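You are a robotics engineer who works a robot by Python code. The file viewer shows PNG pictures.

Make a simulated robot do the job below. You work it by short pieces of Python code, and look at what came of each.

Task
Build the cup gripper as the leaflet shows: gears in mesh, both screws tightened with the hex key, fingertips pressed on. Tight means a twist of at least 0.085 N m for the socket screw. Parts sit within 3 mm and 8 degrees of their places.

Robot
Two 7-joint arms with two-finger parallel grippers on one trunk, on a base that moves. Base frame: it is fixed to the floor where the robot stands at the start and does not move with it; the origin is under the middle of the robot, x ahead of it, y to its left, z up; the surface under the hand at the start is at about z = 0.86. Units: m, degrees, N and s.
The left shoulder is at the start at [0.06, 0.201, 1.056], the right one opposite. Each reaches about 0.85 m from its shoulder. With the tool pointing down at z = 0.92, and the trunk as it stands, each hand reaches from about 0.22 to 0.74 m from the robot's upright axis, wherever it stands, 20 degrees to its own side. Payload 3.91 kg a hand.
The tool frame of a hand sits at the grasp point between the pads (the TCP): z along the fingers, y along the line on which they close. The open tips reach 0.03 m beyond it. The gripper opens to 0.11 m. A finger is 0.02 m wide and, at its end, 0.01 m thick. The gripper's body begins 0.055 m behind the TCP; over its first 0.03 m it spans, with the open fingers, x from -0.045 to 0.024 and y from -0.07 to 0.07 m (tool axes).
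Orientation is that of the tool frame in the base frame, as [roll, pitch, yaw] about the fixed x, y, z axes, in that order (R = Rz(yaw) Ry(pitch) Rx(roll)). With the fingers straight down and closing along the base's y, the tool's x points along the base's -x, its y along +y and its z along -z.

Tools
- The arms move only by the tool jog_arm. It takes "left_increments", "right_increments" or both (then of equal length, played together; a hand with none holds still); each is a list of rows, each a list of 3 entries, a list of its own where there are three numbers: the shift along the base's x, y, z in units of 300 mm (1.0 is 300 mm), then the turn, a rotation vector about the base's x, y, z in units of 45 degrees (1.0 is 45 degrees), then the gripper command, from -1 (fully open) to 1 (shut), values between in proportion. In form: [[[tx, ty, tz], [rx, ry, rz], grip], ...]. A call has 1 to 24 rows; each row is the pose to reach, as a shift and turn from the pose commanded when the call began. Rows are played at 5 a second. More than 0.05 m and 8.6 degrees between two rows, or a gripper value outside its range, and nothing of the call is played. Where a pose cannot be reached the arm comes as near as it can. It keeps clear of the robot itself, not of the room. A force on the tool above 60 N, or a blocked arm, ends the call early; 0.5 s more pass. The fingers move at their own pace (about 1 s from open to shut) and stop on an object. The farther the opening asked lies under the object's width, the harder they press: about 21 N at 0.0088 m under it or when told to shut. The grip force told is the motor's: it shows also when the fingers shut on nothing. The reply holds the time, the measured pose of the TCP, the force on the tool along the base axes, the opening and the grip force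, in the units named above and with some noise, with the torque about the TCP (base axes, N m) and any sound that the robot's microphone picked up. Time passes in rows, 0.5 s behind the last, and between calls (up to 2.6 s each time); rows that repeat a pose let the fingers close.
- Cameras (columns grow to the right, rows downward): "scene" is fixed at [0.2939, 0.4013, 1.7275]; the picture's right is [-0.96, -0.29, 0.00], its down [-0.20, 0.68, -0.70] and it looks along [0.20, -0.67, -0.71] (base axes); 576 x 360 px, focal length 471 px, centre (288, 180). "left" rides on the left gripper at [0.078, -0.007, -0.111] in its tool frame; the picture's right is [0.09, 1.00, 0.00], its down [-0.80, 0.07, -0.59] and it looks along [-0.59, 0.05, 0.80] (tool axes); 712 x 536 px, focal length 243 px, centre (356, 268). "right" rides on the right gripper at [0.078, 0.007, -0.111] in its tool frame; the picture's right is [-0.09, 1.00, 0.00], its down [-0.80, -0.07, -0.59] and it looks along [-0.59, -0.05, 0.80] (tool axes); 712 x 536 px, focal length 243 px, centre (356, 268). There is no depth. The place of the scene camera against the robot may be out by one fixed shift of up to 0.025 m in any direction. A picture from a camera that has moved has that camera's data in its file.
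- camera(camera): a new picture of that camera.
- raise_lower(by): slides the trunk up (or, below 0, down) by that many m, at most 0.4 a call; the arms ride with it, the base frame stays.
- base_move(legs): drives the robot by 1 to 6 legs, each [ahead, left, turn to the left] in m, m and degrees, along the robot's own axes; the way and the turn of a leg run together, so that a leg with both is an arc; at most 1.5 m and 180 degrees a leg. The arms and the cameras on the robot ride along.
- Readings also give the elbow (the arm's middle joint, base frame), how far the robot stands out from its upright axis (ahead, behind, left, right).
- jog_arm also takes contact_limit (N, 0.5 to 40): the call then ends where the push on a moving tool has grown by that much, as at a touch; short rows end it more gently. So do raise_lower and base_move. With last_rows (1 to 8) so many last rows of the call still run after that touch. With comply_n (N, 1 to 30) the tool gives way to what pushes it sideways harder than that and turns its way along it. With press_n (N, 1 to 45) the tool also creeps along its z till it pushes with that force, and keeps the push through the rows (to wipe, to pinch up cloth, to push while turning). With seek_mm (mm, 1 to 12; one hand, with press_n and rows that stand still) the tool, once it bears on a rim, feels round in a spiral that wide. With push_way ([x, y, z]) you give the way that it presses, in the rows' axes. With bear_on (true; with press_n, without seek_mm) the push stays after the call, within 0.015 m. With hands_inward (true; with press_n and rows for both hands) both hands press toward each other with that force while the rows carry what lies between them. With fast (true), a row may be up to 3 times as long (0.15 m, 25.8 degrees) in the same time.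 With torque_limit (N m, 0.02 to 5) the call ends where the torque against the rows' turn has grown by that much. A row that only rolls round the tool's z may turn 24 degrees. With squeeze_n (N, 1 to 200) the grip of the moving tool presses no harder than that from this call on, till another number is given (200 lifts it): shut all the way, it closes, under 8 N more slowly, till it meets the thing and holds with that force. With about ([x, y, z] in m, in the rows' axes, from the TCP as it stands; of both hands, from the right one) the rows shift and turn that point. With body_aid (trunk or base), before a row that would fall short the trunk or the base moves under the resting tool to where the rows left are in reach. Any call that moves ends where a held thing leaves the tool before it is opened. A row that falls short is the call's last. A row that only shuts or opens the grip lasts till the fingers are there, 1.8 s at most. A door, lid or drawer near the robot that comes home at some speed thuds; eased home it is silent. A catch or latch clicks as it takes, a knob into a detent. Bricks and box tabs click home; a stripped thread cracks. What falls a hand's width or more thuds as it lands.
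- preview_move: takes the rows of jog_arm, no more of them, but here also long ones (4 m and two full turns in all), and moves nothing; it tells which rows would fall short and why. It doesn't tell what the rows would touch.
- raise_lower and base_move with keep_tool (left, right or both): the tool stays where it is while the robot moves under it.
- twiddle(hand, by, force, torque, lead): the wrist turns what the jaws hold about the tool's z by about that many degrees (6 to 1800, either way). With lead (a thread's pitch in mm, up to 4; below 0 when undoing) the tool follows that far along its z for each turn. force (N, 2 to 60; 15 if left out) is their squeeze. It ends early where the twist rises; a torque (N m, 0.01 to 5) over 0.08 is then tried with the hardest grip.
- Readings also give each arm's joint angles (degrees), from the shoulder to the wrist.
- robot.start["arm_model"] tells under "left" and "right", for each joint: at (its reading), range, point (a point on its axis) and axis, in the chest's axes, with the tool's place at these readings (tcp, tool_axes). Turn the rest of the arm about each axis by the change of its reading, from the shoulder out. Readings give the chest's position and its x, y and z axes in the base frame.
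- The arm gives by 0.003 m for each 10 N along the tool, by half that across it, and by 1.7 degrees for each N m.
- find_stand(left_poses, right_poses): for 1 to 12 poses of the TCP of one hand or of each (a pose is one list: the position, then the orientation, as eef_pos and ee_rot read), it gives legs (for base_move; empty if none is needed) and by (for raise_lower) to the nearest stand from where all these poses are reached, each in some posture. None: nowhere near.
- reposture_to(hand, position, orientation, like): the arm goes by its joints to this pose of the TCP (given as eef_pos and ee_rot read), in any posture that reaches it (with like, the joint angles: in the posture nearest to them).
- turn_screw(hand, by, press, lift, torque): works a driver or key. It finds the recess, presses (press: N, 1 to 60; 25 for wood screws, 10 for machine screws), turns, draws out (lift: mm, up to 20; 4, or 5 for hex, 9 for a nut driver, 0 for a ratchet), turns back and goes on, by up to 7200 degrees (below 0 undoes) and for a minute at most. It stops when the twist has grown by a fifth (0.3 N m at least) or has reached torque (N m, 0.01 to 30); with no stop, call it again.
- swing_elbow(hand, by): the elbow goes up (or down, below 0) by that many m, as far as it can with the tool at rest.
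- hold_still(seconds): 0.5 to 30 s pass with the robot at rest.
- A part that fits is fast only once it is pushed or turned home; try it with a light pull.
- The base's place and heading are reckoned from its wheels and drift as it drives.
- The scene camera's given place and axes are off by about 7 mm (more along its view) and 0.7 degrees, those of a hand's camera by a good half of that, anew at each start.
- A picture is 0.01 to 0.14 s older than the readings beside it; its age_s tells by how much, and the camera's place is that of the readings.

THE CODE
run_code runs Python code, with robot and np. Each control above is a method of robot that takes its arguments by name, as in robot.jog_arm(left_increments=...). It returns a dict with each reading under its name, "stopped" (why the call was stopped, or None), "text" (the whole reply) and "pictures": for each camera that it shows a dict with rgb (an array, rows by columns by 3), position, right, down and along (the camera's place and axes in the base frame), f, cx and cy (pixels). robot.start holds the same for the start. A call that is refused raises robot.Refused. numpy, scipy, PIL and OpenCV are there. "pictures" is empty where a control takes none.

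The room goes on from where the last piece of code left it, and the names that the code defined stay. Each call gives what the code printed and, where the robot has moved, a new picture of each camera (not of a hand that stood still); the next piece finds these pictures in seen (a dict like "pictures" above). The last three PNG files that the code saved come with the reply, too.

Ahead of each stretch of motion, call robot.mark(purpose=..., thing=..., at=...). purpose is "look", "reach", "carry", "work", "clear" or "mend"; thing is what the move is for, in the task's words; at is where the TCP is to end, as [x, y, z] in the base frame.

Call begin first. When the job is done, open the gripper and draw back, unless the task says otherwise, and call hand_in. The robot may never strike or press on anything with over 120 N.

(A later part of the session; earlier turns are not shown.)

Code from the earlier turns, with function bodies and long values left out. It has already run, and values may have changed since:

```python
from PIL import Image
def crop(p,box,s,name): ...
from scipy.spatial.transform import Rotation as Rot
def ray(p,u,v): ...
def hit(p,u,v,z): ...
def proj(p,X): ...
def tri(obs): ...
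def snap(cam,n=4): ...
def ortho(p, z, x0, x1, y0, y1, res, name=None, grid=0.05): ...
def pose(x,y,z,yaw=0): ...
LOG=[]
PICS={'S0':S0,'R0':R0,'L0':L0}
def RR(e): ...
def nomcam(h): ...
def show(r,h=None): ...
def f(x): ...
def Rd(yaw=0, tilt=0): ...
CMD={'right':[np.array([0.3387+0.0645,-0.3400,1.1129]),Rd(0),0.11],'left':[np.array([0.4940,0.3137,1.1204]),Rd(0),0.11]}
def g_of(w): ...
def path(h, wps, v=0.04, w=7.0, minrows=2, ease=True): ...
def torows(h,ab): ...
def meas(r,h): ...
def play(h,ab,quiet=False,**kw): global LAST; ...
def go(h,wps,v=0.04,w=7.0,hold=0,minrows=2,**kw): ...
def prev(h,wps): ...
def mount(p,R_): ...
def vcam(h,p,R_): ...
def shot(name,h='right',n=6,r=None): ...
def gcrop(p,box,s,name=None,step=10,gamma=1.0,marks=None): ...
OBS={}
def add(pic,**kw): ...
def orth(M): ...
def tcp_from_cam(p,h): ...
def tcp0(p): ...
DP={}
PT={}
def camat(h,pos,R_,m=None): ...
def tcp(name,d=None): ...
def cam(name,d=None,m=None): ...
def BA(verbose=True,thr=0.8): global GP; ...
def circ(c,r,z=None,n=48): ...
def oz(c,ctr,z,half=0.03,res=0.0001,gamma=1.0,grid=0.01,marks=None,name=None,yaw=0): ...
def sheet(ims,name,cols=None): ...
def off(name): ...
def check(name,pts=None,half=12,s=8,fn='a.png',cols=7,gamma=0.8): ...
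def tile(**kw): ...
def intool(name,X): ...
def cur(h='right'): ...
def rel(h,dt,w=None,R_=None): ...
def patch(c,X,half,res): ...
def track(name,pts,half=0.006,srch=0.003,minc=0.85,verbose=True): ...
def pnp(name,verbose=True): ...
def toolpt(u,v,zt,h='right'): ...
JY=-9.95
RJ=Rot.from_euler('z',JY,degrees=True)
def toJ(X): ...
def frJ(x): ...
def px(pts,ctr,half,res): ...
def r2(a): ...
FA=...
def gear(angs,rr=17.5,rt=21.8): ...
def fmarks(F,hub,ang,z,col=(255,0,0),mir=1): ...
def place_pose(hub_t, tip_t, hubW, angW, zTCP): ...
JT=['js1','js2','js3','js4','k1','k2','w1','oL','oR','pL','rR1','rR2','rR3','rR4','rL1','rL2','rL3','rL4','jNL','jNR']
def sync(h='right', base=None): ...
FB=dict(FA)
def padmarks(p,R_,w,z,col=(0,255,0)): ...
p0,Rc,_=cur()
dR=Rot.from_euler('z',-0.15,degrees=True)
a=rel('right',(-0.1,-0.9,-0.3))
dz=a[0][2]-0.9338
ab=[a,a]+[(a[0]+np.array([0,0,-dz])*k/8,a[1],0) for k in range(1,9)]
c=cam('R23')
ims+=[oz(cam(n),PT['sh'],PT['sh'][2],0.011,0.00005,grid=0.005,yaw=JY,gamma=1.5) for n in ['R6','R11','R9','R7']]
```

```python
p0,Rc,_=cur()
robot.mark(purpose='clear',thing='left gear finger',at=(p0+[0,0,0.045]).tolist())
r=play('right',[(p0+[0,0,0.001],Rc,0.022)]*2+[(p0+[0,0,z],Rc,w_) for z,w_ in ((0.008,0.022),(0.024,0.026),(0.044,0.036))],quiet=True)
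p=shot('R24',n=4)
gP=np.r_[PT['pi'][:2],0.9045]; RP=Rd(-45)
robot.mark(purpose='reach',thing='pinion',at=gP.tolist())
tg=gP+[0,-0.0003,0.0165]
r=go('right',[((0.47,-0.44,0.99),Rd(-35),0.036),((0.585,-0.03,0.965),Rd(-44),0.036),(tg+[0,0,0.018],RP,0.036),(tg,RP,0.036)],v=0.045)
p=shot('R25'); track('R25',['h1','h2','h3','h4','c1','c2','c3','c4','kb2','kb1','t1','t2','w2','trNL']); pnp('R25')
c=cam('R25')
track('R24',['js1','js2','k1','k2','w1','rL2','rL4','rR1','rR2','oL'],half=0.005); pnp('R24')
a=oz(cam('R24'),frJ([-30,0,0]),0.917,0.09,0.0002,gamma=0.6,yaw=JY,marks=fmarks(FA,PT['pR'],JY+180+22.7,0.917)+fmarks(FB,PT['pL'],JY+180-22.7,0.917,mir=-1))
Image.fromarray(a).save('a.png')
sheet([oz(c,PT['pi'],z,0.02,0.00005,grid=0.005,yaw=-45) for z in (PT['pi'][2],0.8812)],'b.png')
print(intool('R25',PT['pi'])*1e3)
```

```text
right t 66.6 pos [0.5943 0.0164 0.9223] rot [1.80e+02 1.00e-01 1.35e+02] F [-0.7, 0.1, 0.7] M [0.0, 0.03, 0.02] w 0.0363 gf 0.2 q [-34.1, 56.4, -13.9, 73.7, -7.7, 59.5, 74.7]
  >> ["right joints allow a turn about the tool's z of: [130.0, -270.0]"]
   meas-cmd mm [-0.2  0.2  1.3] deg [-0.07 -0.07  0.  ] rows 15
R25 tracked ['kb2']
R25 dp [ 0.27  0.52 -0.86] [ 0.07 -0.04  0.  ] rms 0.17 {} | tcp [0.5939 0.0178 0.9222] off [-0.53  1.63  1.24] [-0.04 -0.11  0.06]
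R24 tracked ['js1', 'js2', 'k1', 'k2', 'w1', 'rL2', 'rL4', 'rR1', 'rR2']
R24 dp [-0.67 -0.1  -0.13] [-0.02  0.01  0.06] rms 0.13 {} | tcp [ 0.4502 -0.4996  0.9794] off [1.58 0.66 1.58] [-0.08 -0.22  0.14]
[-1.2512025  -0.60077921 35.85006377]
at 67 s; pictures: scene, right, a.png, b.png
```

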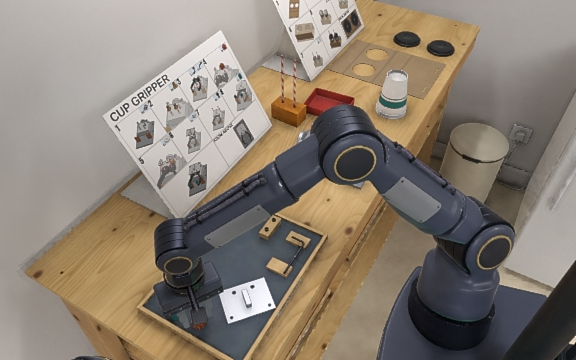

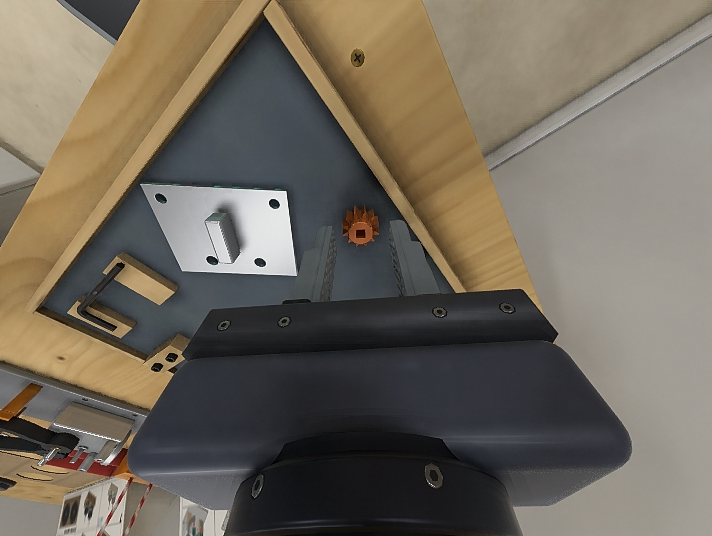

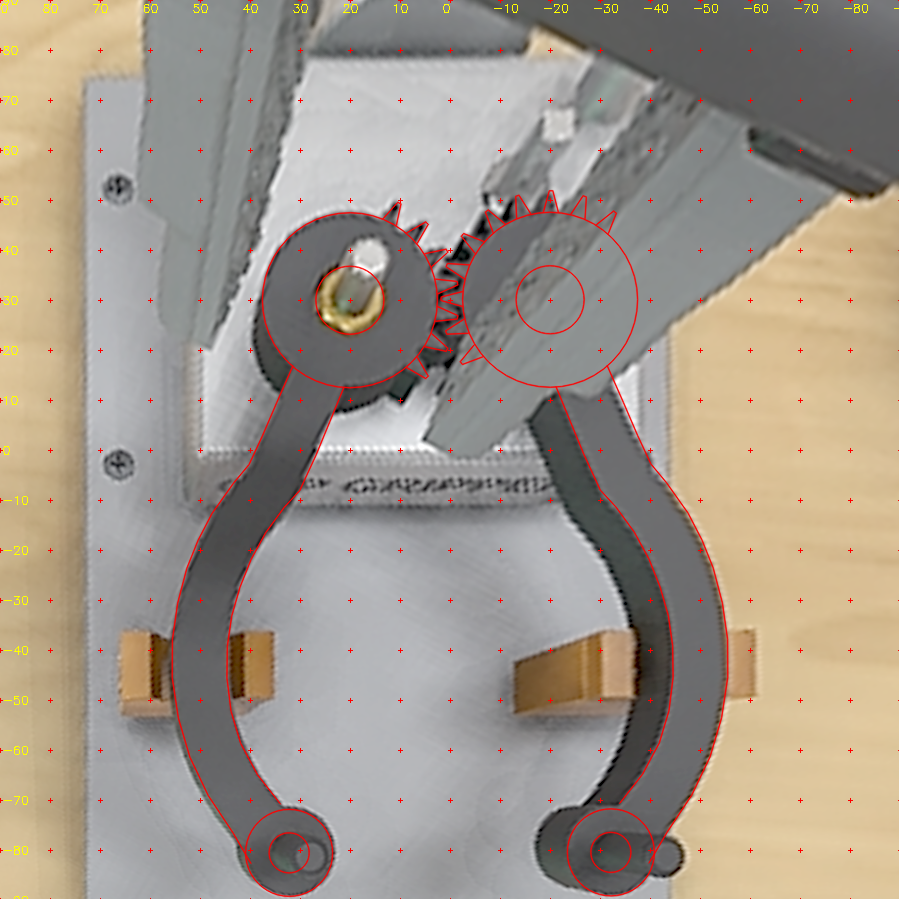

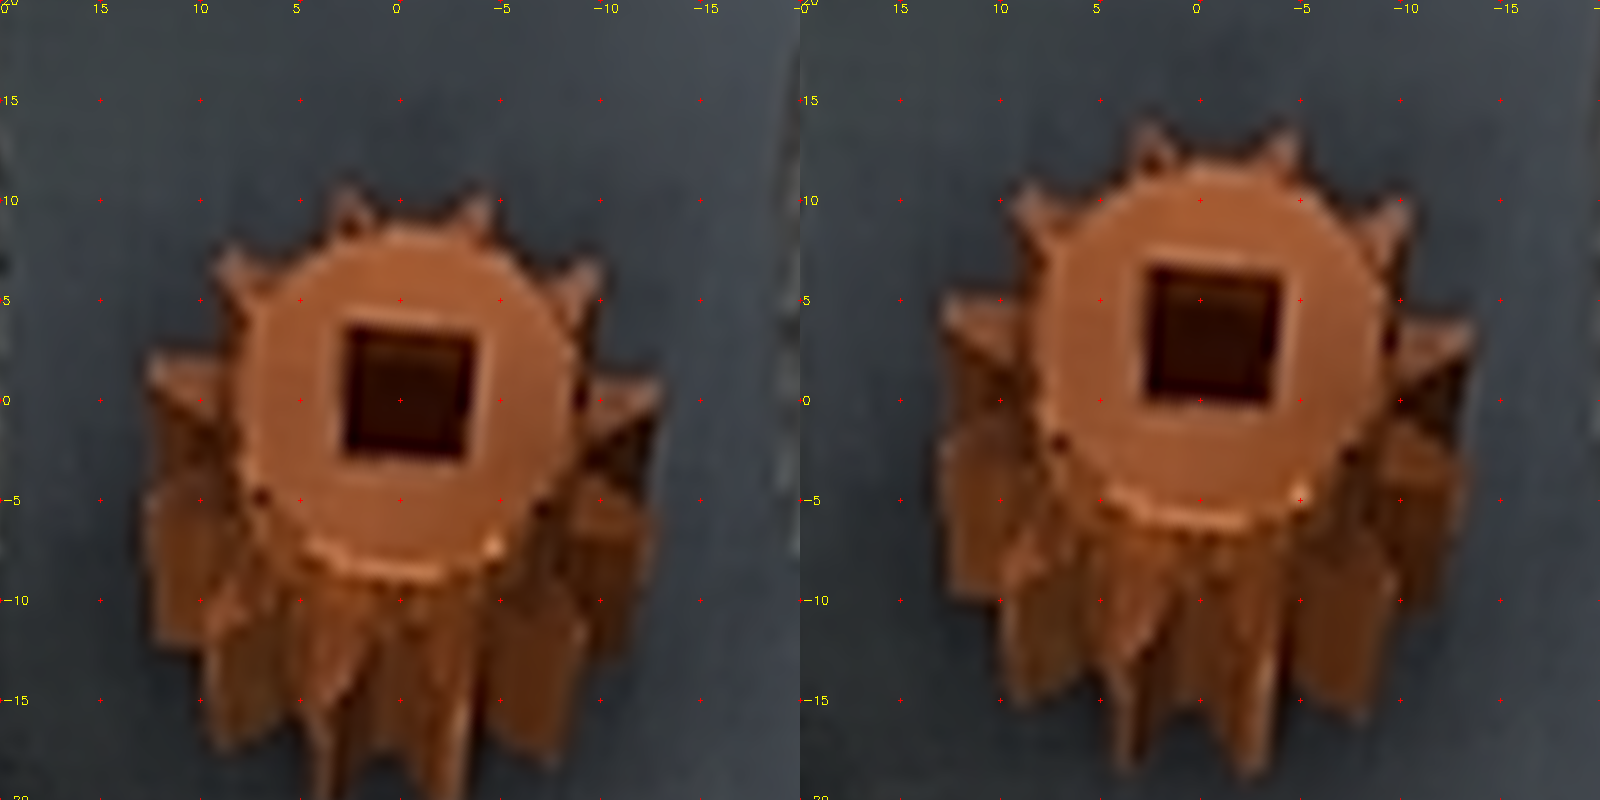

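```python
S1=snap('scene',6); PICS['S1']=S1; DP['S1']=DP['S0']
c=cam('R25')
sheet([gcrop(cam('S0'),(130,185,340,360),4,step=20),gcrop(S1,(130,185,340,360),4,step=20)],'a.png')
gcrop(c,(20,160,320,380),5,'b.png',step=20,marks=[(proj(c,np.array([PT[n] for n in ['kb1','kb2','trNR','bk3','s1','s2']])),(255,0,0))])
for n,uv in dict(h3=(160.5,198),h4=(274,203.5),h1=(211.5,260.5),h2=(260,262)).items(): print(n,hit(c,*uv,PT['h1'][2]),PT[n])
for l in LOG[-3:]: print(l[3]['text'].split('\n')[-3:], l[3]['right_wrist_force'])
```

```text
h3 [ 0.47205635 -0.05911309  0.87113709] [ 0.54044169 -0.0776134   0.87117813]
h4 [ 0.53613018 -0.01124708  0.87113709] [ 0.6050857  -0.03061192  0.87118491]
h1 [ 0.51961339 -0.09009724  0.87113709] [ 0.58788451 -0.10888862  0.87113709]
h2 [ 0.55183442 -0.06530897  0.87113709] [ 0.6201851  -0.08516531  0.87120183]
['stands out: [0.475, 0.287, 0.383, 0.56]', 'chest position: [0.066, 0.0002, 1.0563]', 'chest axes: [[1.0, 0.0, -0.0014], [0.0, 1.0, 0.0002], [0.0014, -0.0002, 1.0]]'] [0.1, -0.6, 3.3]
['stands out: [0.475, 0.287, 0.383, 0.56]', 'chest position: [0.066, 0.0, 1.0561]', 'chest axes: [[1.0, 0.0, -0.0015], [0.0, 1.0, 0.0003], [0.0015, -0.0003, 1.0]]'] [-0.5, 0.7, 0.3]
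['stands out: [0.586, 0.287, 0.384, 0.297]', 'chest position: [0.0673, 0.0003, 1.0554]', 'chest axes: [[1.0, 0.0, -0.002], [0.0, 1.0, -0.0008], [0.002, 0.0008, 1.0]]'] [-0.7, 0.1, 0.7]
at 67 s; pictures: a.png, b.png
```

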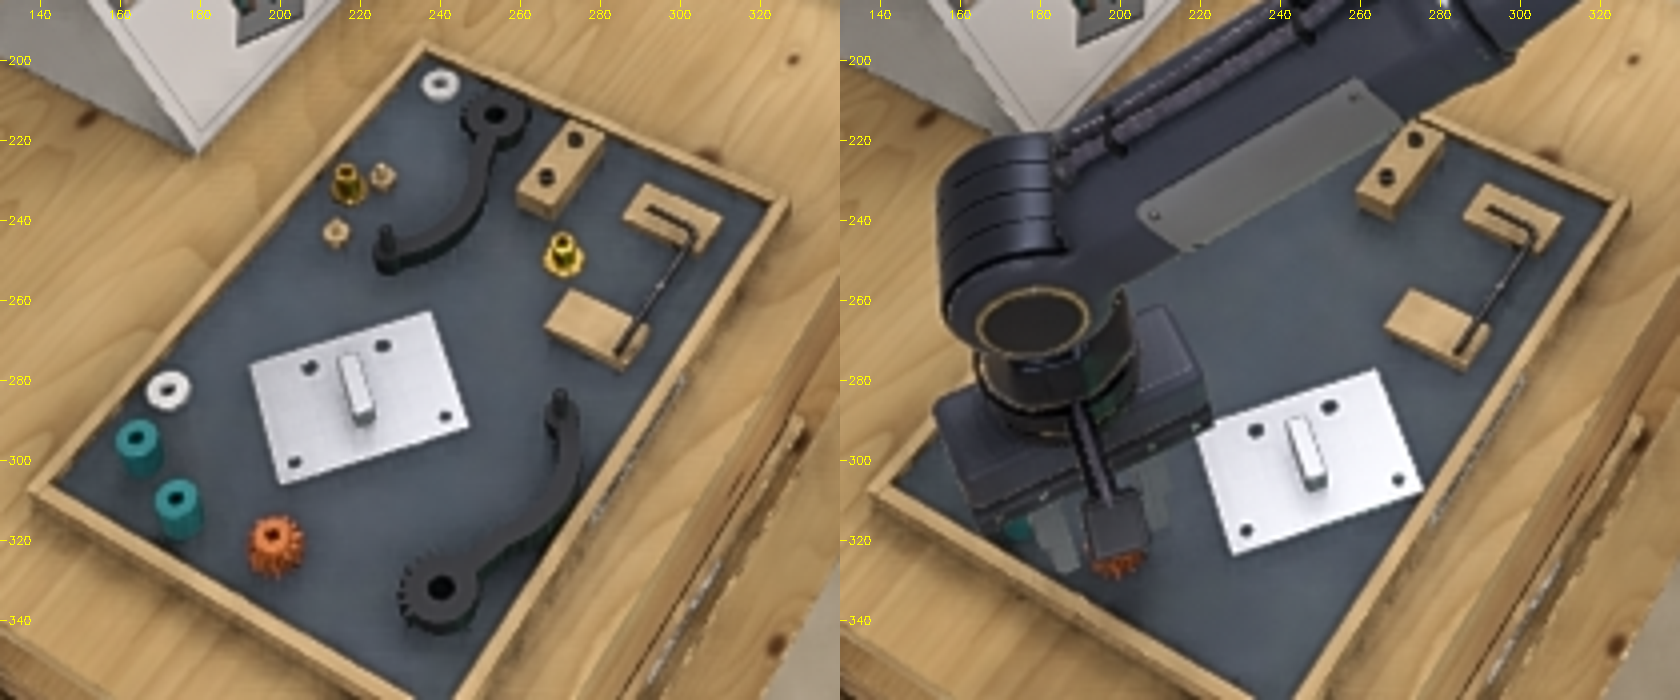

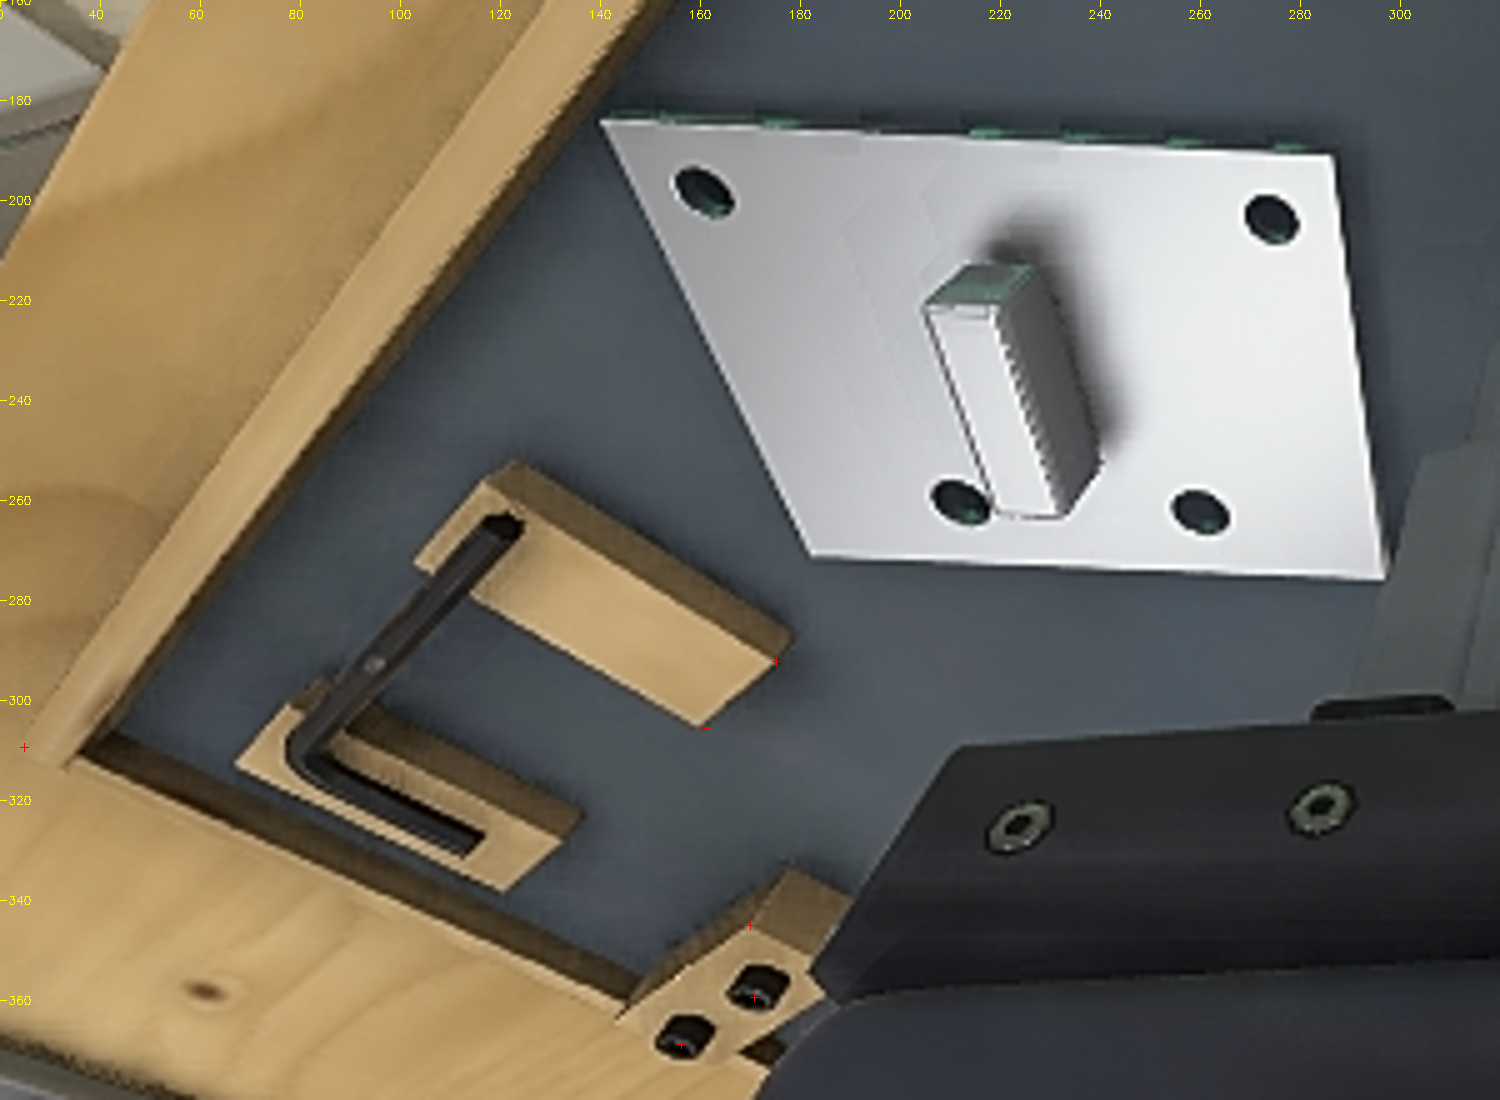

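```python
add('R25',kb1=(159.7,305.5),bk3=(170.3,345),pi=(360.6,233.8),H3=(160.8,198.3),H4=(274.3,203.8),H1=(211.8,260.3),H2=(260.2,262.3))
pnp('R25')
for n,o in dict(H1='h1',H2='h2',H3='h3',H4='h4').items(): PT[n]=hit(cam('R25'),*OBS[('R25',n)],PT['h1'][2])
X=PT['pi']+Rd(-45).apply([-0.0004,-0.00045,0]); 
ctr=toolpt(*proj(c,X),(tcp('R25')[0][2]-PT['pi'][2])*1000); print(ctr,proj(c,X))
Rn=Rd(-47.3); pc,Rc,_=cur()
tpos=pc+Rc.apply([ctr[0]/1000,ctr[1]/1000,0.0175])
ab=[(tpos+[0,0,0.014],Rn,0.036)]+[(tpos+[0,0,z],Rn,0.036) for z in (0.007,0.002,0,0)]+[(tpos,Rn,0)]
r=play('right',ab)
p=shot('R26'); track('R26',['H1','H2','H3','H4','kb1','kb2']); pnp('R26')
c=cam('R26'); ztP=(tcp('R26')[0][2]-PT['pi'][2])*1000; print(ztP)
gcrop(c,(330,215,395,275),15,'a.png',step=5)
```

```text
R25 dp [ 0.43  0.88 -0.82] [ 0.04 -0.04  0.02] rms 0.43 {'kb1': [1.1, 0.1]} | tcp [0.5941 0.0181 0.9223] off [-0.37  1.99  1.28] [-0.07 -0.11  0.07]
[-1.67037104 -1.05249787 35.88600687] [360.56312699 234.07091248]
right t 68.3 pos [0.5945 0.0139 0.9042] rot [-180.     0.   132.6] F [0.0, -0.3, -0.8] M [-0.01, -0.03, 0.03] w 0.0255 gf 21.0 q [-33.6, 58.0, -14.5, 74.4, -7.1, 57.2, 76.5]
  >> ["right joints allow a turn about the tool's z of: [130.0, -280.0]"]
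   meas-cmd mm [-0.4 -0.3  0.7] deg [-0.   0.  -0.1] rows 6
R26 tracked ['H1', 'H2', 'H3', 'H4', 'kb1', 'kb2']
R26 dp [ 0.47  0.59 -0.45] [ 0.03 -0.02  0.06] rms 0.26 {} | tcp [0.5946 0.0148 0.9039] off [-0.26  0.55  0.37] [-0.03  0.04 -0.07]
17.474940057481405
at 68 s; pictures: scene, right, a.png
```

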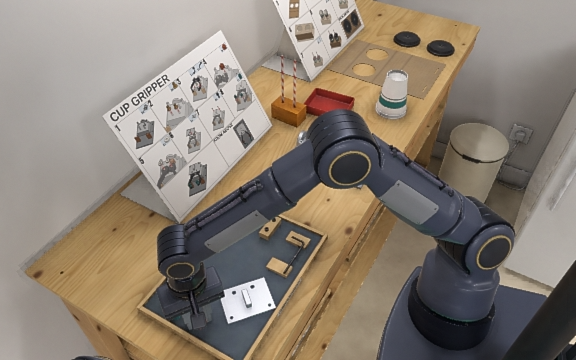

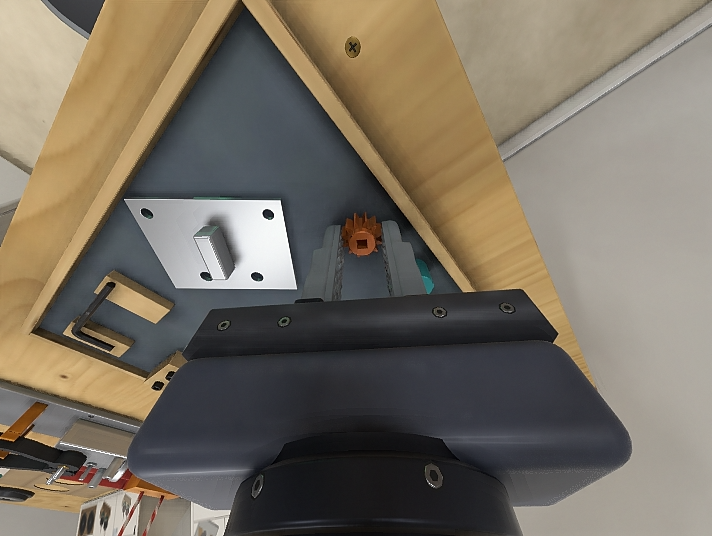

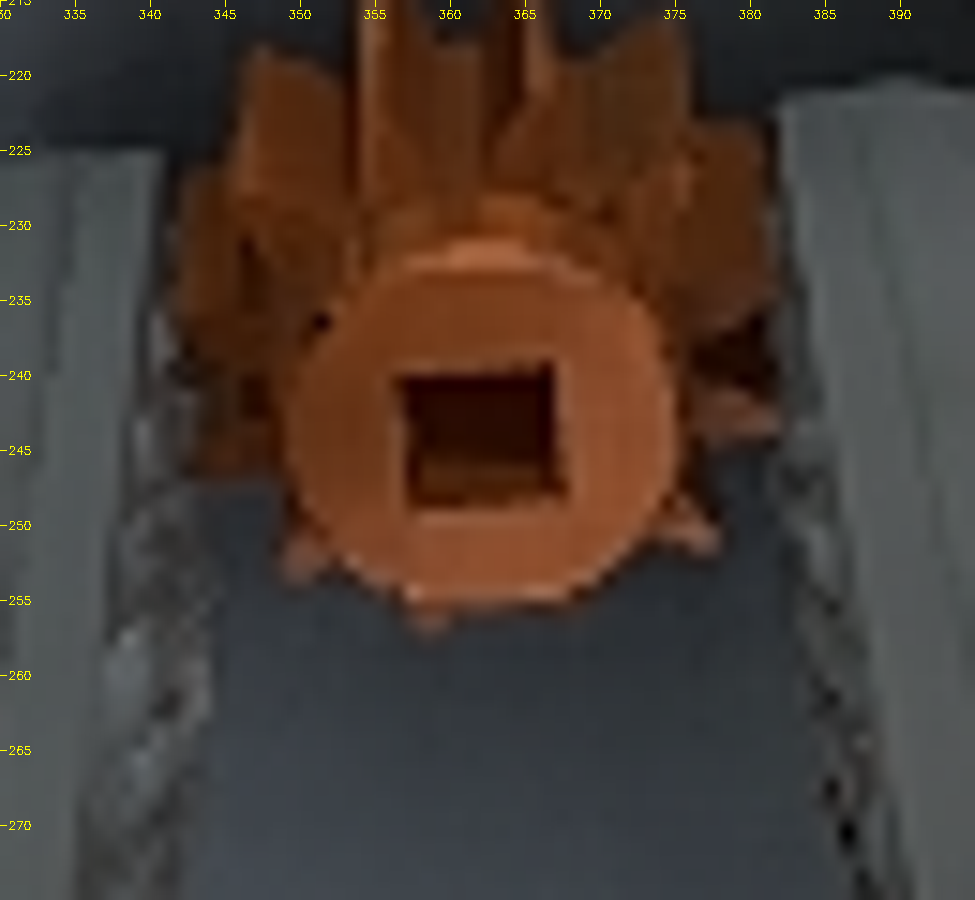

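```python
ztP=17.6; pin_t=toolpt(362.1,243.7,ztP); print(pin_t)
Rj=Rd(JY)
tg=PT['sh']-Rj.apply(pin_t/1000); tg[2]=0.9208+0.037+0.002; tg=tg-np.array([0.0008,-0.0002,0.0005])
robot.mark(purpose='carry',thing='pinion',at=[tg[0],tg[1],0.94])
p0,Rc,_=cur()
r=go('right',[(p0+[0,0,0.04],Rc,0),((0.58,-0.06,0.98),Rd(-43),0),(tg+[0.004,0.035,0.028],Rd(JY-2),0),(tg+[0,0,0.012],Rj,0),(tg,Rj,0)],v=0.045)
p=shot('R27')
JT2=['js1','js2','js3','js4','k1','k2','w1','rL2','rL4','rL1','rL3','rR1','rR2','rR4','oL']
track('R27',JT2,half=0.005); pnp('R27')
print(intool('R27',PT['sh'])*1e3)
c=cam('R27'); gcrop(c,(290,130,450,290),7,'a.png',gamma=0.7,marks=[(proj(c,np.array([PT[n] for n in JT])),(255,0,0))])
```

```text
[ 1.36007678  0.0187996  17.6       ]
right t 72.8 pos [ 0.5014 -0.5583  0.958 ] rot [-1.799e+02 -1.000e-01  1.700e+02] F [-0.6, 0.0, 0.2] M [0.02, -0.01, 0.02] w 0.0255 gf 20.9 q [28.1, 31.5, -16.8, 71.6, -6.9, 64.6, -29.2]
  >> ["right joints allow a turn about the tool's z of: [230.0, -160.0]"]
   meas-cmd mm [ 2.8  0.8 -1.3] deg [-0.08  0.12 -0.05] rows 17
R27 tracked ['js1', 'js2', 'js3', 'js4', 'k2', 'w1', 'oL']
R27 dp [-0.06  0.21 -0.05] [-0.02  0.01 -0.03] rms 0.08 {} | tcp [ 0.5003 -0.5573  0.9585] off [ 1.74  1.79 -0.81] [-0.09  0.12 -0.08]
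[ 1.87430784 -2.03496921 37.67402575]
at 73 s; pictures: scene, right, a.png
```

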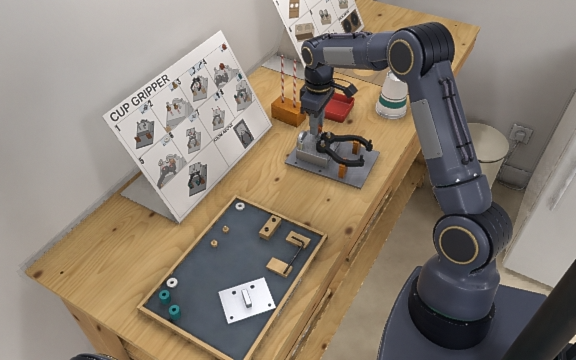

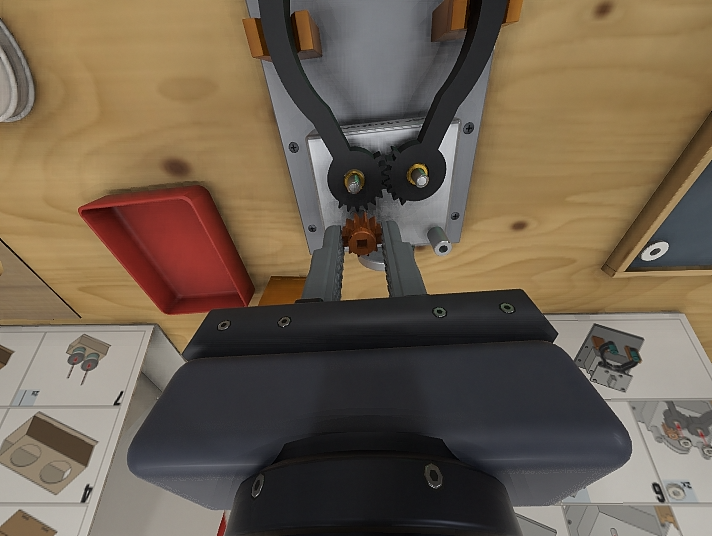

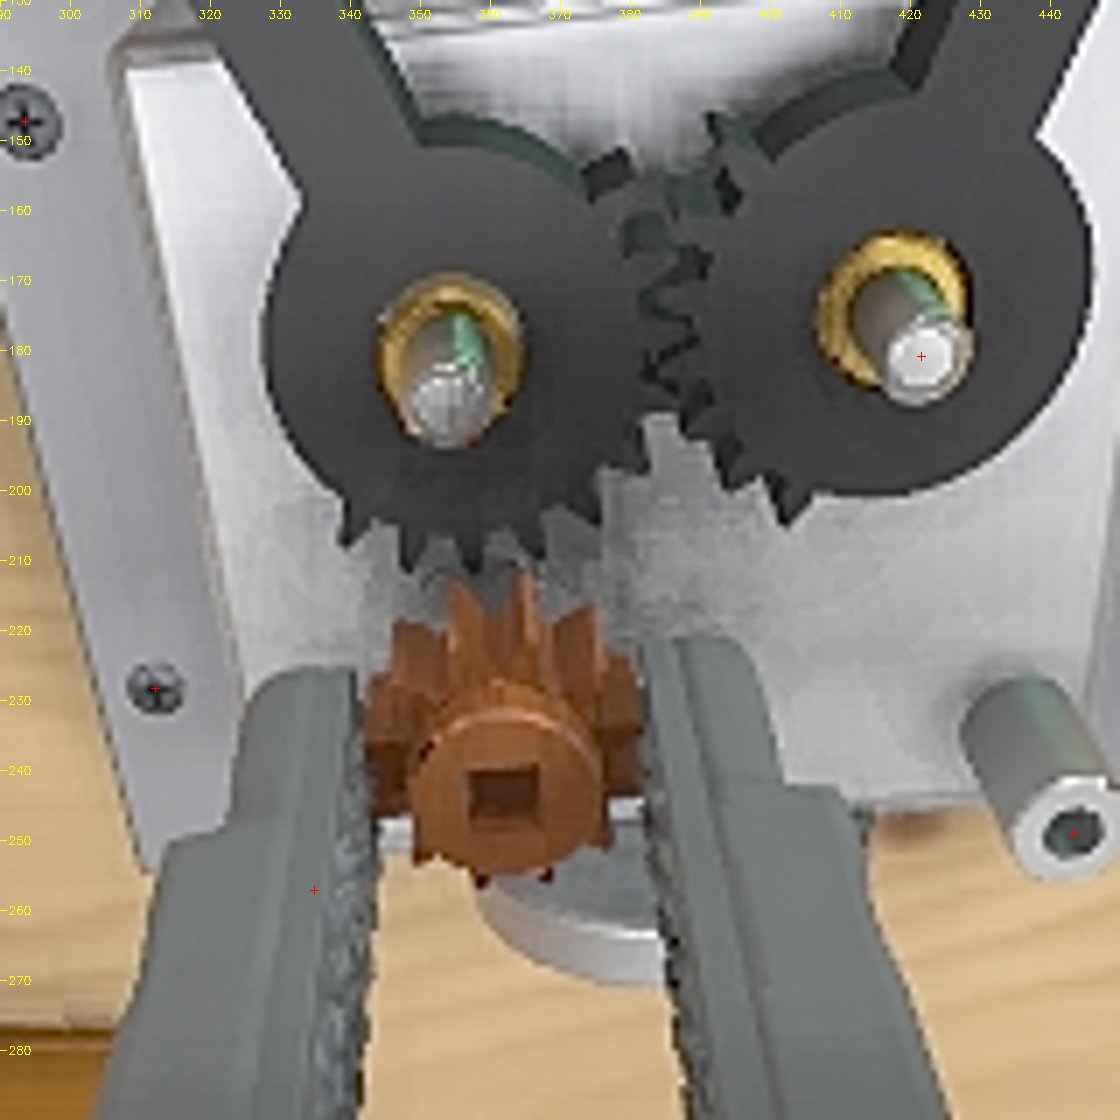

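```python
add('R27',pL=(421.5,180.9),pR=(353.6,187.2))
a=rel('right',(0.5,-2.05,-0.5))
r=play('right',[a,a])
p=shot('R28'); track('R28',JT2+['pL','pR'],half=0.005); pnp('R28')
print(intool('R28',PT['sh'])*1e3, pin_t)
```

```text
right t 73.4 pos [ 0.4991 -0.5612  0.9597] rot [-1.799e+02 -1.000e-01  1.700e+02] F [-0.4, -0.6, -0.1] M [0.0, 0.0, 0.01] w 0.0255 gf 20.9 q [28.4, 31.5, -16.8, 71.1, -6.8, 65.0, -29.6]
  >> ["right joints allow a turn about the tool's z of: [230.0, -160.0]"]
   meas-cmd mm [ 1.4 -0.1 -0.1] deg [-0.08  0.12 -0.05] rows 2
R28 tracked ['js1', 'js2', 'js3', 'js4', 'k2', 'w1', 'oL', 'pL']
R28 dp [ 0.3   0.76 -0.43] [-0.02 -0.01 -0.03] rms 0.08 {} | tcp [ 0.4993 -0.5601  0.9602] off [1.55 0.91 0.38] [-0.11  0.13 -0.11]
[ 1.33123248  0.93699669 39.36004967] [ 1.36007678  0.0187996  17.6       ]
at 73 s; pictures: scene
```

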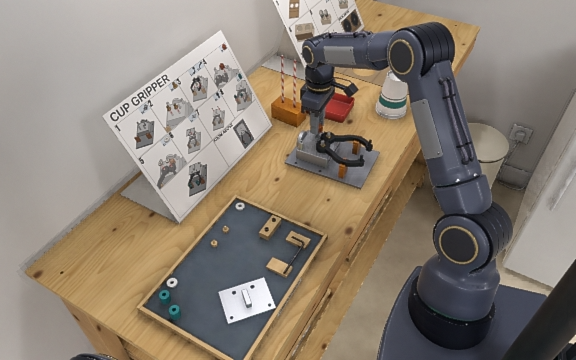

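```python
a=rel('right',(0.0,0.8,0.3)); dz=a[0][2]-0.9385
ab=[a,a]+[(a[0]+np.array([0,0,-dz])*k/9,a[1],0) for k in range(1,10)]
r=play('right',ab,contact_limit=4)
p=shot('R29'); track('R29',JT2+['pL','pR'],half=0.005); pnp('R29')
print(intool('R29',PT['sh'])*1e3, pin_t,'top z',tcp('R29')[0][2]-0.0176)
c=cam('R29'); gcrop(c,(290,130,450,290),7,'a.png',gamma=0.7)
```

```text
right t 76.0 pos [ 0.4985 -0.5595  0.9396] rot [-1.8e+02 -1.0e-01  1.7e+02] F [0.1, 1.6, 1.7] M [0.0, 0.0, 0.02] w 0.0255 gf 20.8 q [29.2, 33.0, -16.7, 72.4, -6.5, 62.2, -29.8]
  >> ["right joints allow a turn about the tool's z of: [240.0, -160.0]"]
   meas-cmd mm [0.6 0.8 1.1] deg [ 0.02  0.1  -0.05] rows 11
R29 tracked ['js1', 'js2', 'js3', 'js4', 'k2', 'w1', 'oL', 'pL']
R29 dp [ 0.5  -0.14 -0.39] [-0.08  0.04 -0.  ] rms 0.11 {} | tcp [ 0.4989 -0.5596  0.9399] off [0.98 0.67 1.43] [-0.03  0.1  -0.1 ]
[ 0.85616487  0.39201026 19.10939066] [ 1.36007678  0.0187996  17.6       ] top z 0.9223300651432442
at 76 s; pictures: scene, right, a.png
```

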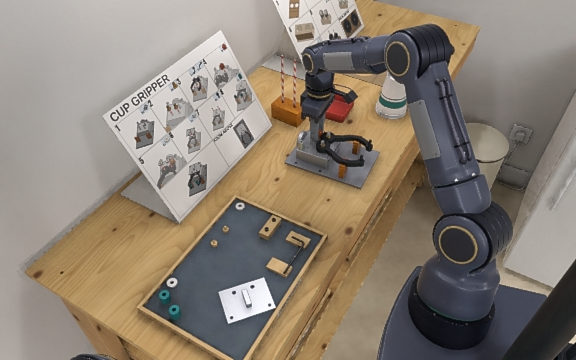

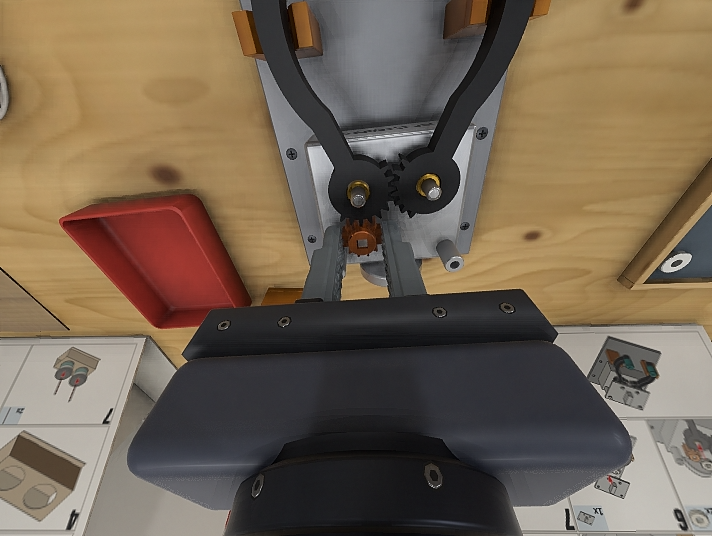

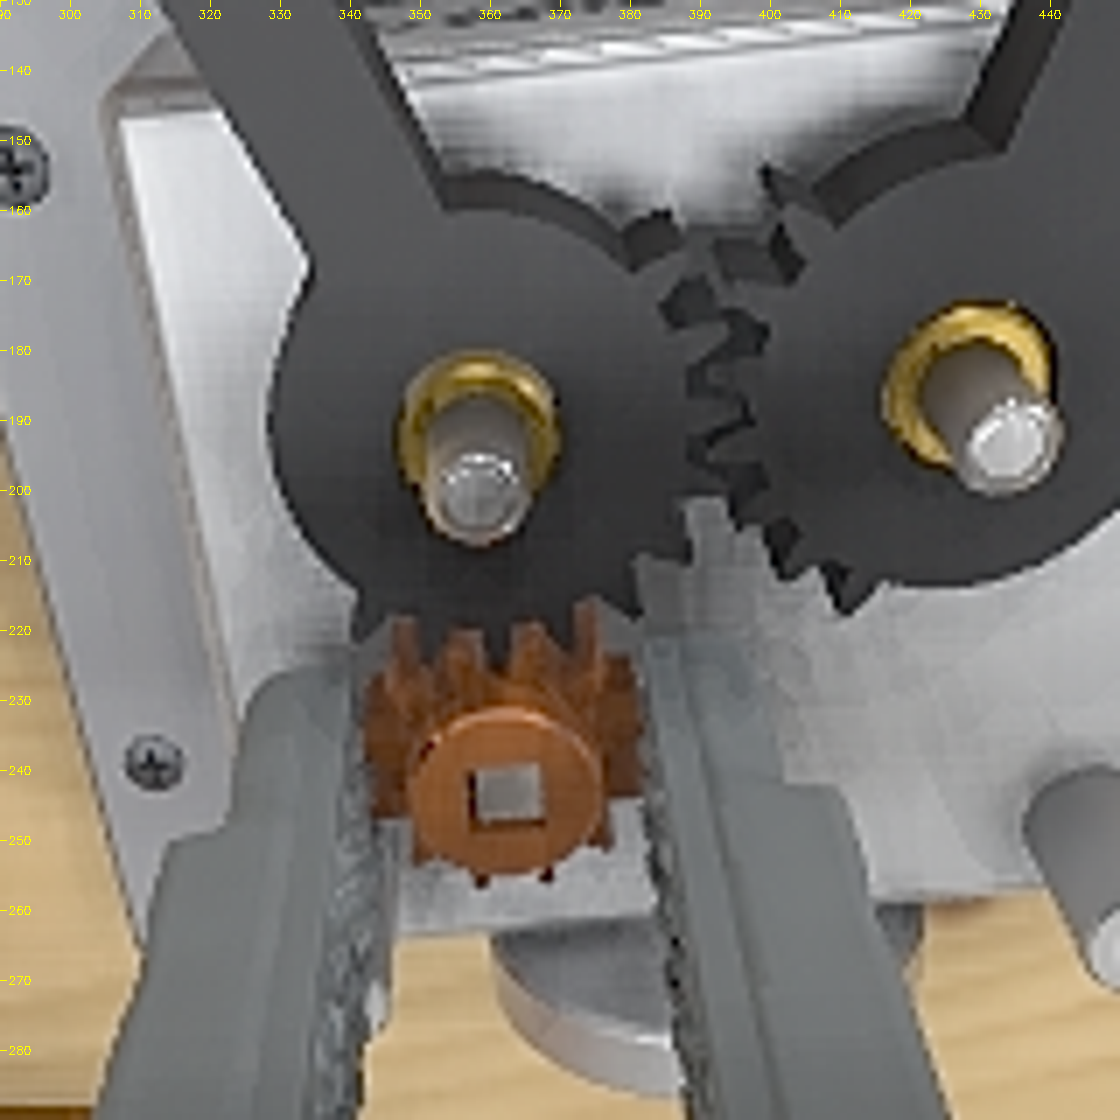

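```python
print(PT['w1'],PT['w2'],PT['trNR'],PT['trNL'],PT['t1'],PT['t2'])
a=oz(cam('R4'),PT['w1'],0.8728,0.04,0.0001,yaw=-13); b=oz(cam('R3'),PT['w1'],0.8728,0.04,0.0001,yaw=-13)
c_=oz(cam('R20'),PT['w2'],0.8728,0.04,0.0001,yaw=-13); d=oz(cam('L1'),PT['w2'],0.8728,0.04,0.0001,yaw=-13)
sheet([a,b,c_,d],'a.png',2)
```

```text
[ 0.62347148 -0.29253325  0.87223247] [ 0.68597347 -0.05156463  0.87206371] [ 0.3994759  -0.26500396  0.87297111] [0.48087149 0.08117333 0.87295296] [0.64633867 0.01297152 0.88900583] [ 0.68095449 -0.01217057  0.88899813]
at 76 s; pictures: a.png
```

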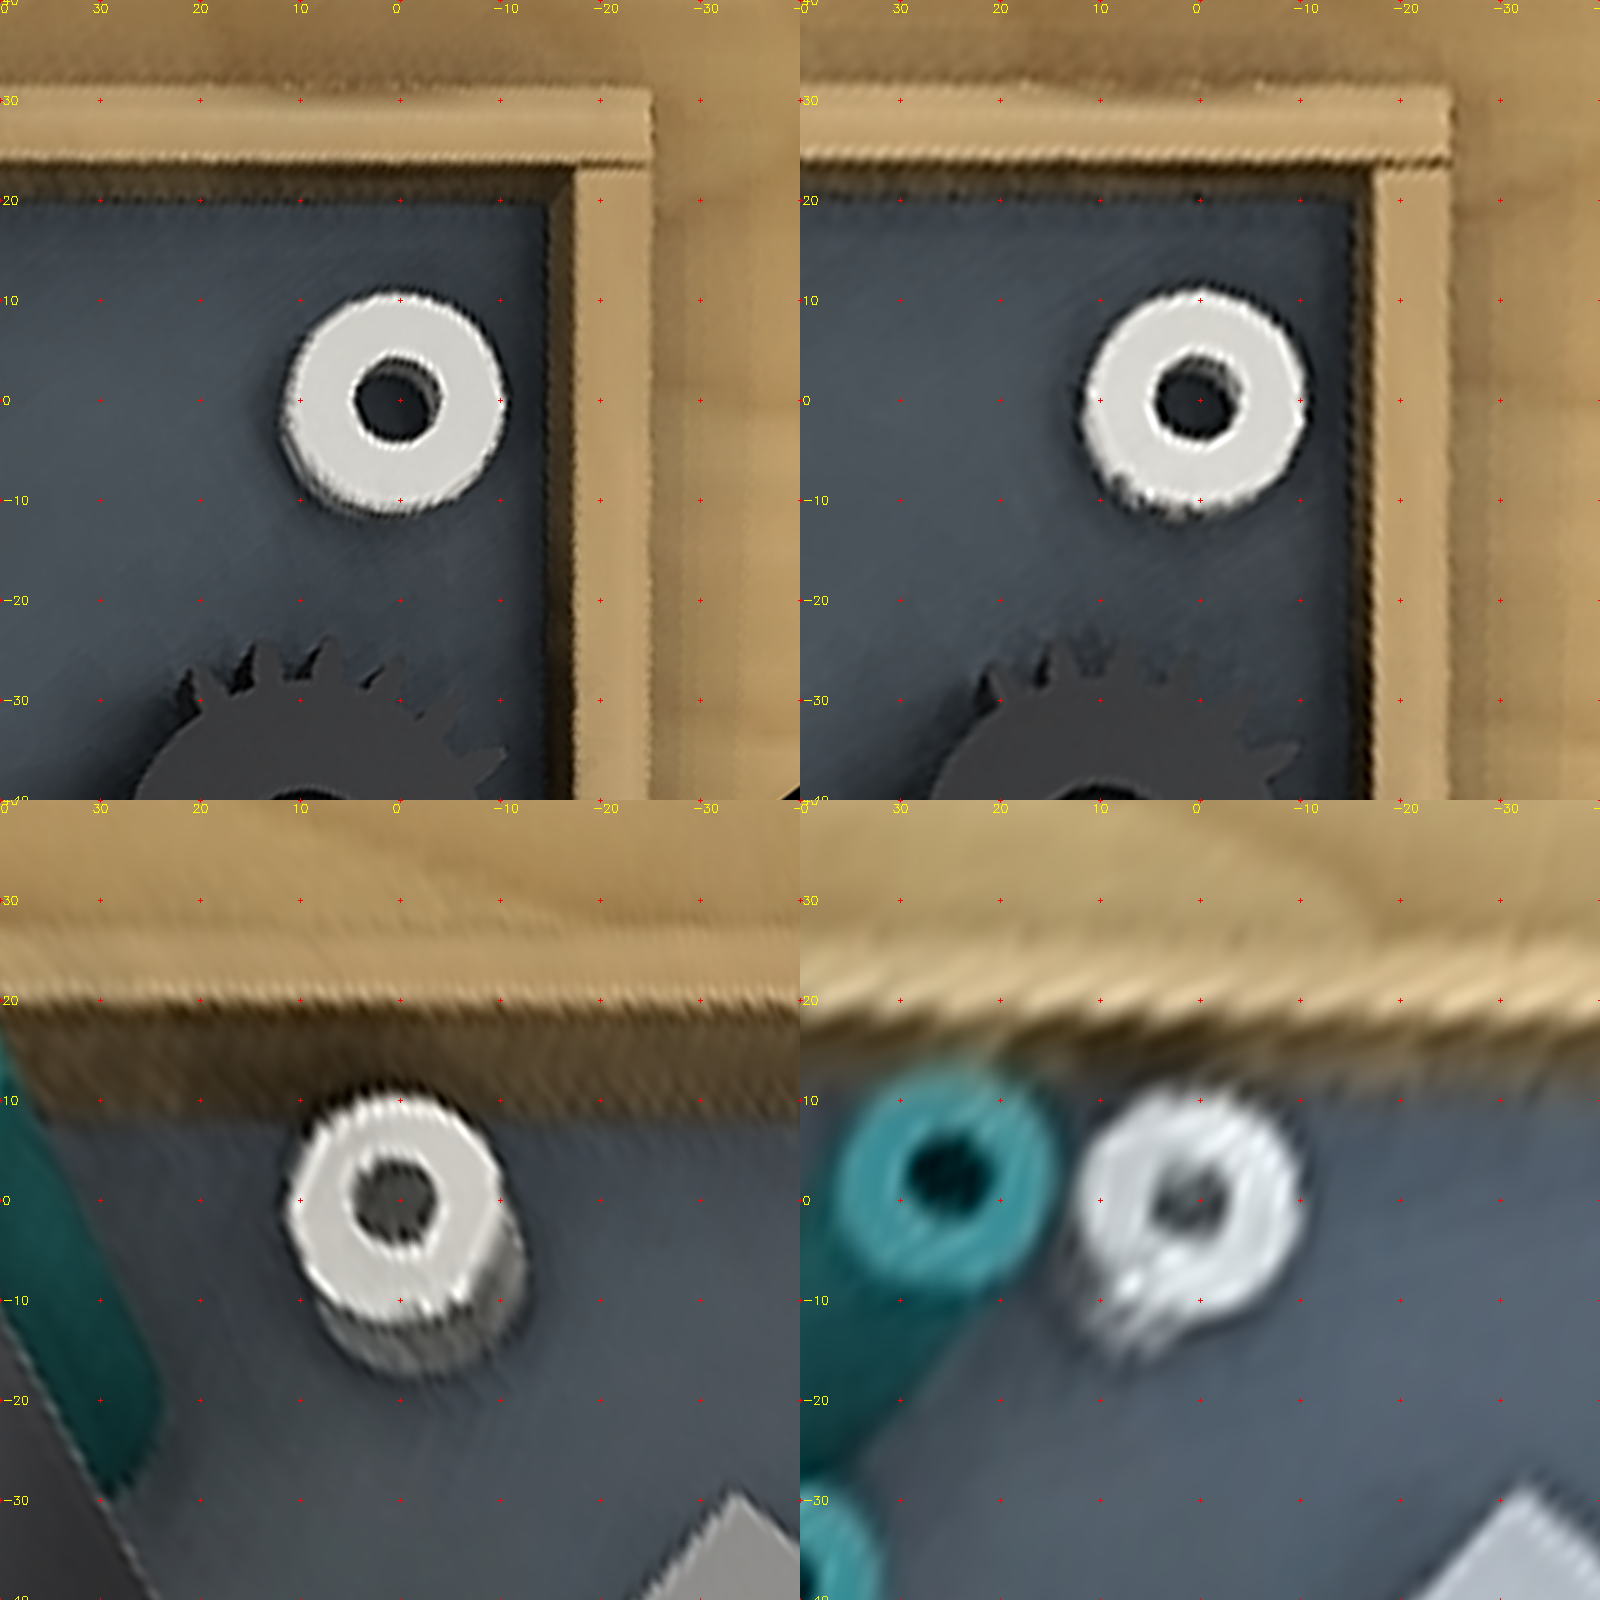

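```python
p0,Rc,_=cur()
robot.mark(purpose='clear',thing='pinion',at=(p0+[0,0,0.04]).tolist())
r=play('right',[(p0+[0,0,0.001],Rc,0.032)]*2+[(p0+[0,0,z],Rc,0.032) for z in (0.008,0.022,0.04)],quiet=True)
p=shot('R30',n=4)
RW=Rd(77); ext=Rot.from_euler('z',-13,degrees=True).apply([1,0,0])
gW=np.r_[PT['w1'][:2],0.8975]-ext*0.0012
robot.mark(purpose='reach',thing='washer',at=gW.tolist())
tg=gW+[0,0,0.011]
r=go('right',[((0.52,-0.51,0.985),Rd(5),0.03),((0.612,-0.31,0.955),Rd(70),0.027),(tg+[0,0,0.02],RW,0.027),(tg,RW,0.027)],v=0.045,hold=1)
p=shot('R31'); track('R31',['H1','H2','H3','H4','kb2','kb1','t1','t2','w2','w1','bk1','bk2','bk3','k2']); pnp('R31')
c=cam('R31'); a,Ra=tcp('R31')
mk=[(proj(c,m[0]),)+m[1:] for m in padmarks(a,Ra,0.027,0.8728)]
gcrop(c,(310,190,410,270),12,'a.png',marks=mk)
print(intool('R31',PT['w1'])*1e3)
gcrop(cam('R30'),(290,130,450,290),7,'b.png',gamma=0.7)
```

```text
right t 80.8 pos [ 0.6229 -0.2929  0.9071] rot [-179.9    0.  -102.9] F [0.1, -0.4, -0.7] M [0.01, 0.01, 0.0] w 0.0278 gf 0.2 q [8.8, 43.4, 2.1, 77.3, -25.3, 59.0, -71.3]
  >> ["right joints allow a turn about the tool's z of: [290.0, -110.0]"]
   meas-cmd mm [ 0.6 -0.6 -1.4] deg [-0.02 -0.1   0.1 ] rows 16
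R31 tracked ['w1', 'bk1', 'bk2', 'bk3']
R31 dp [ 0.43 -0.62  0.24] [ 0.04  0.02 -0.01] rms 0.21 {} | tcp [ 0.6241 -0.2935  0.9079] off [ 1.84 -1.23 -0.61] [-0.07 -0.1   0.05]
[-0.81005491  0.94289574 35.6584592 ]
at 81 s; pictures: scene, right, a.png, b.png
```

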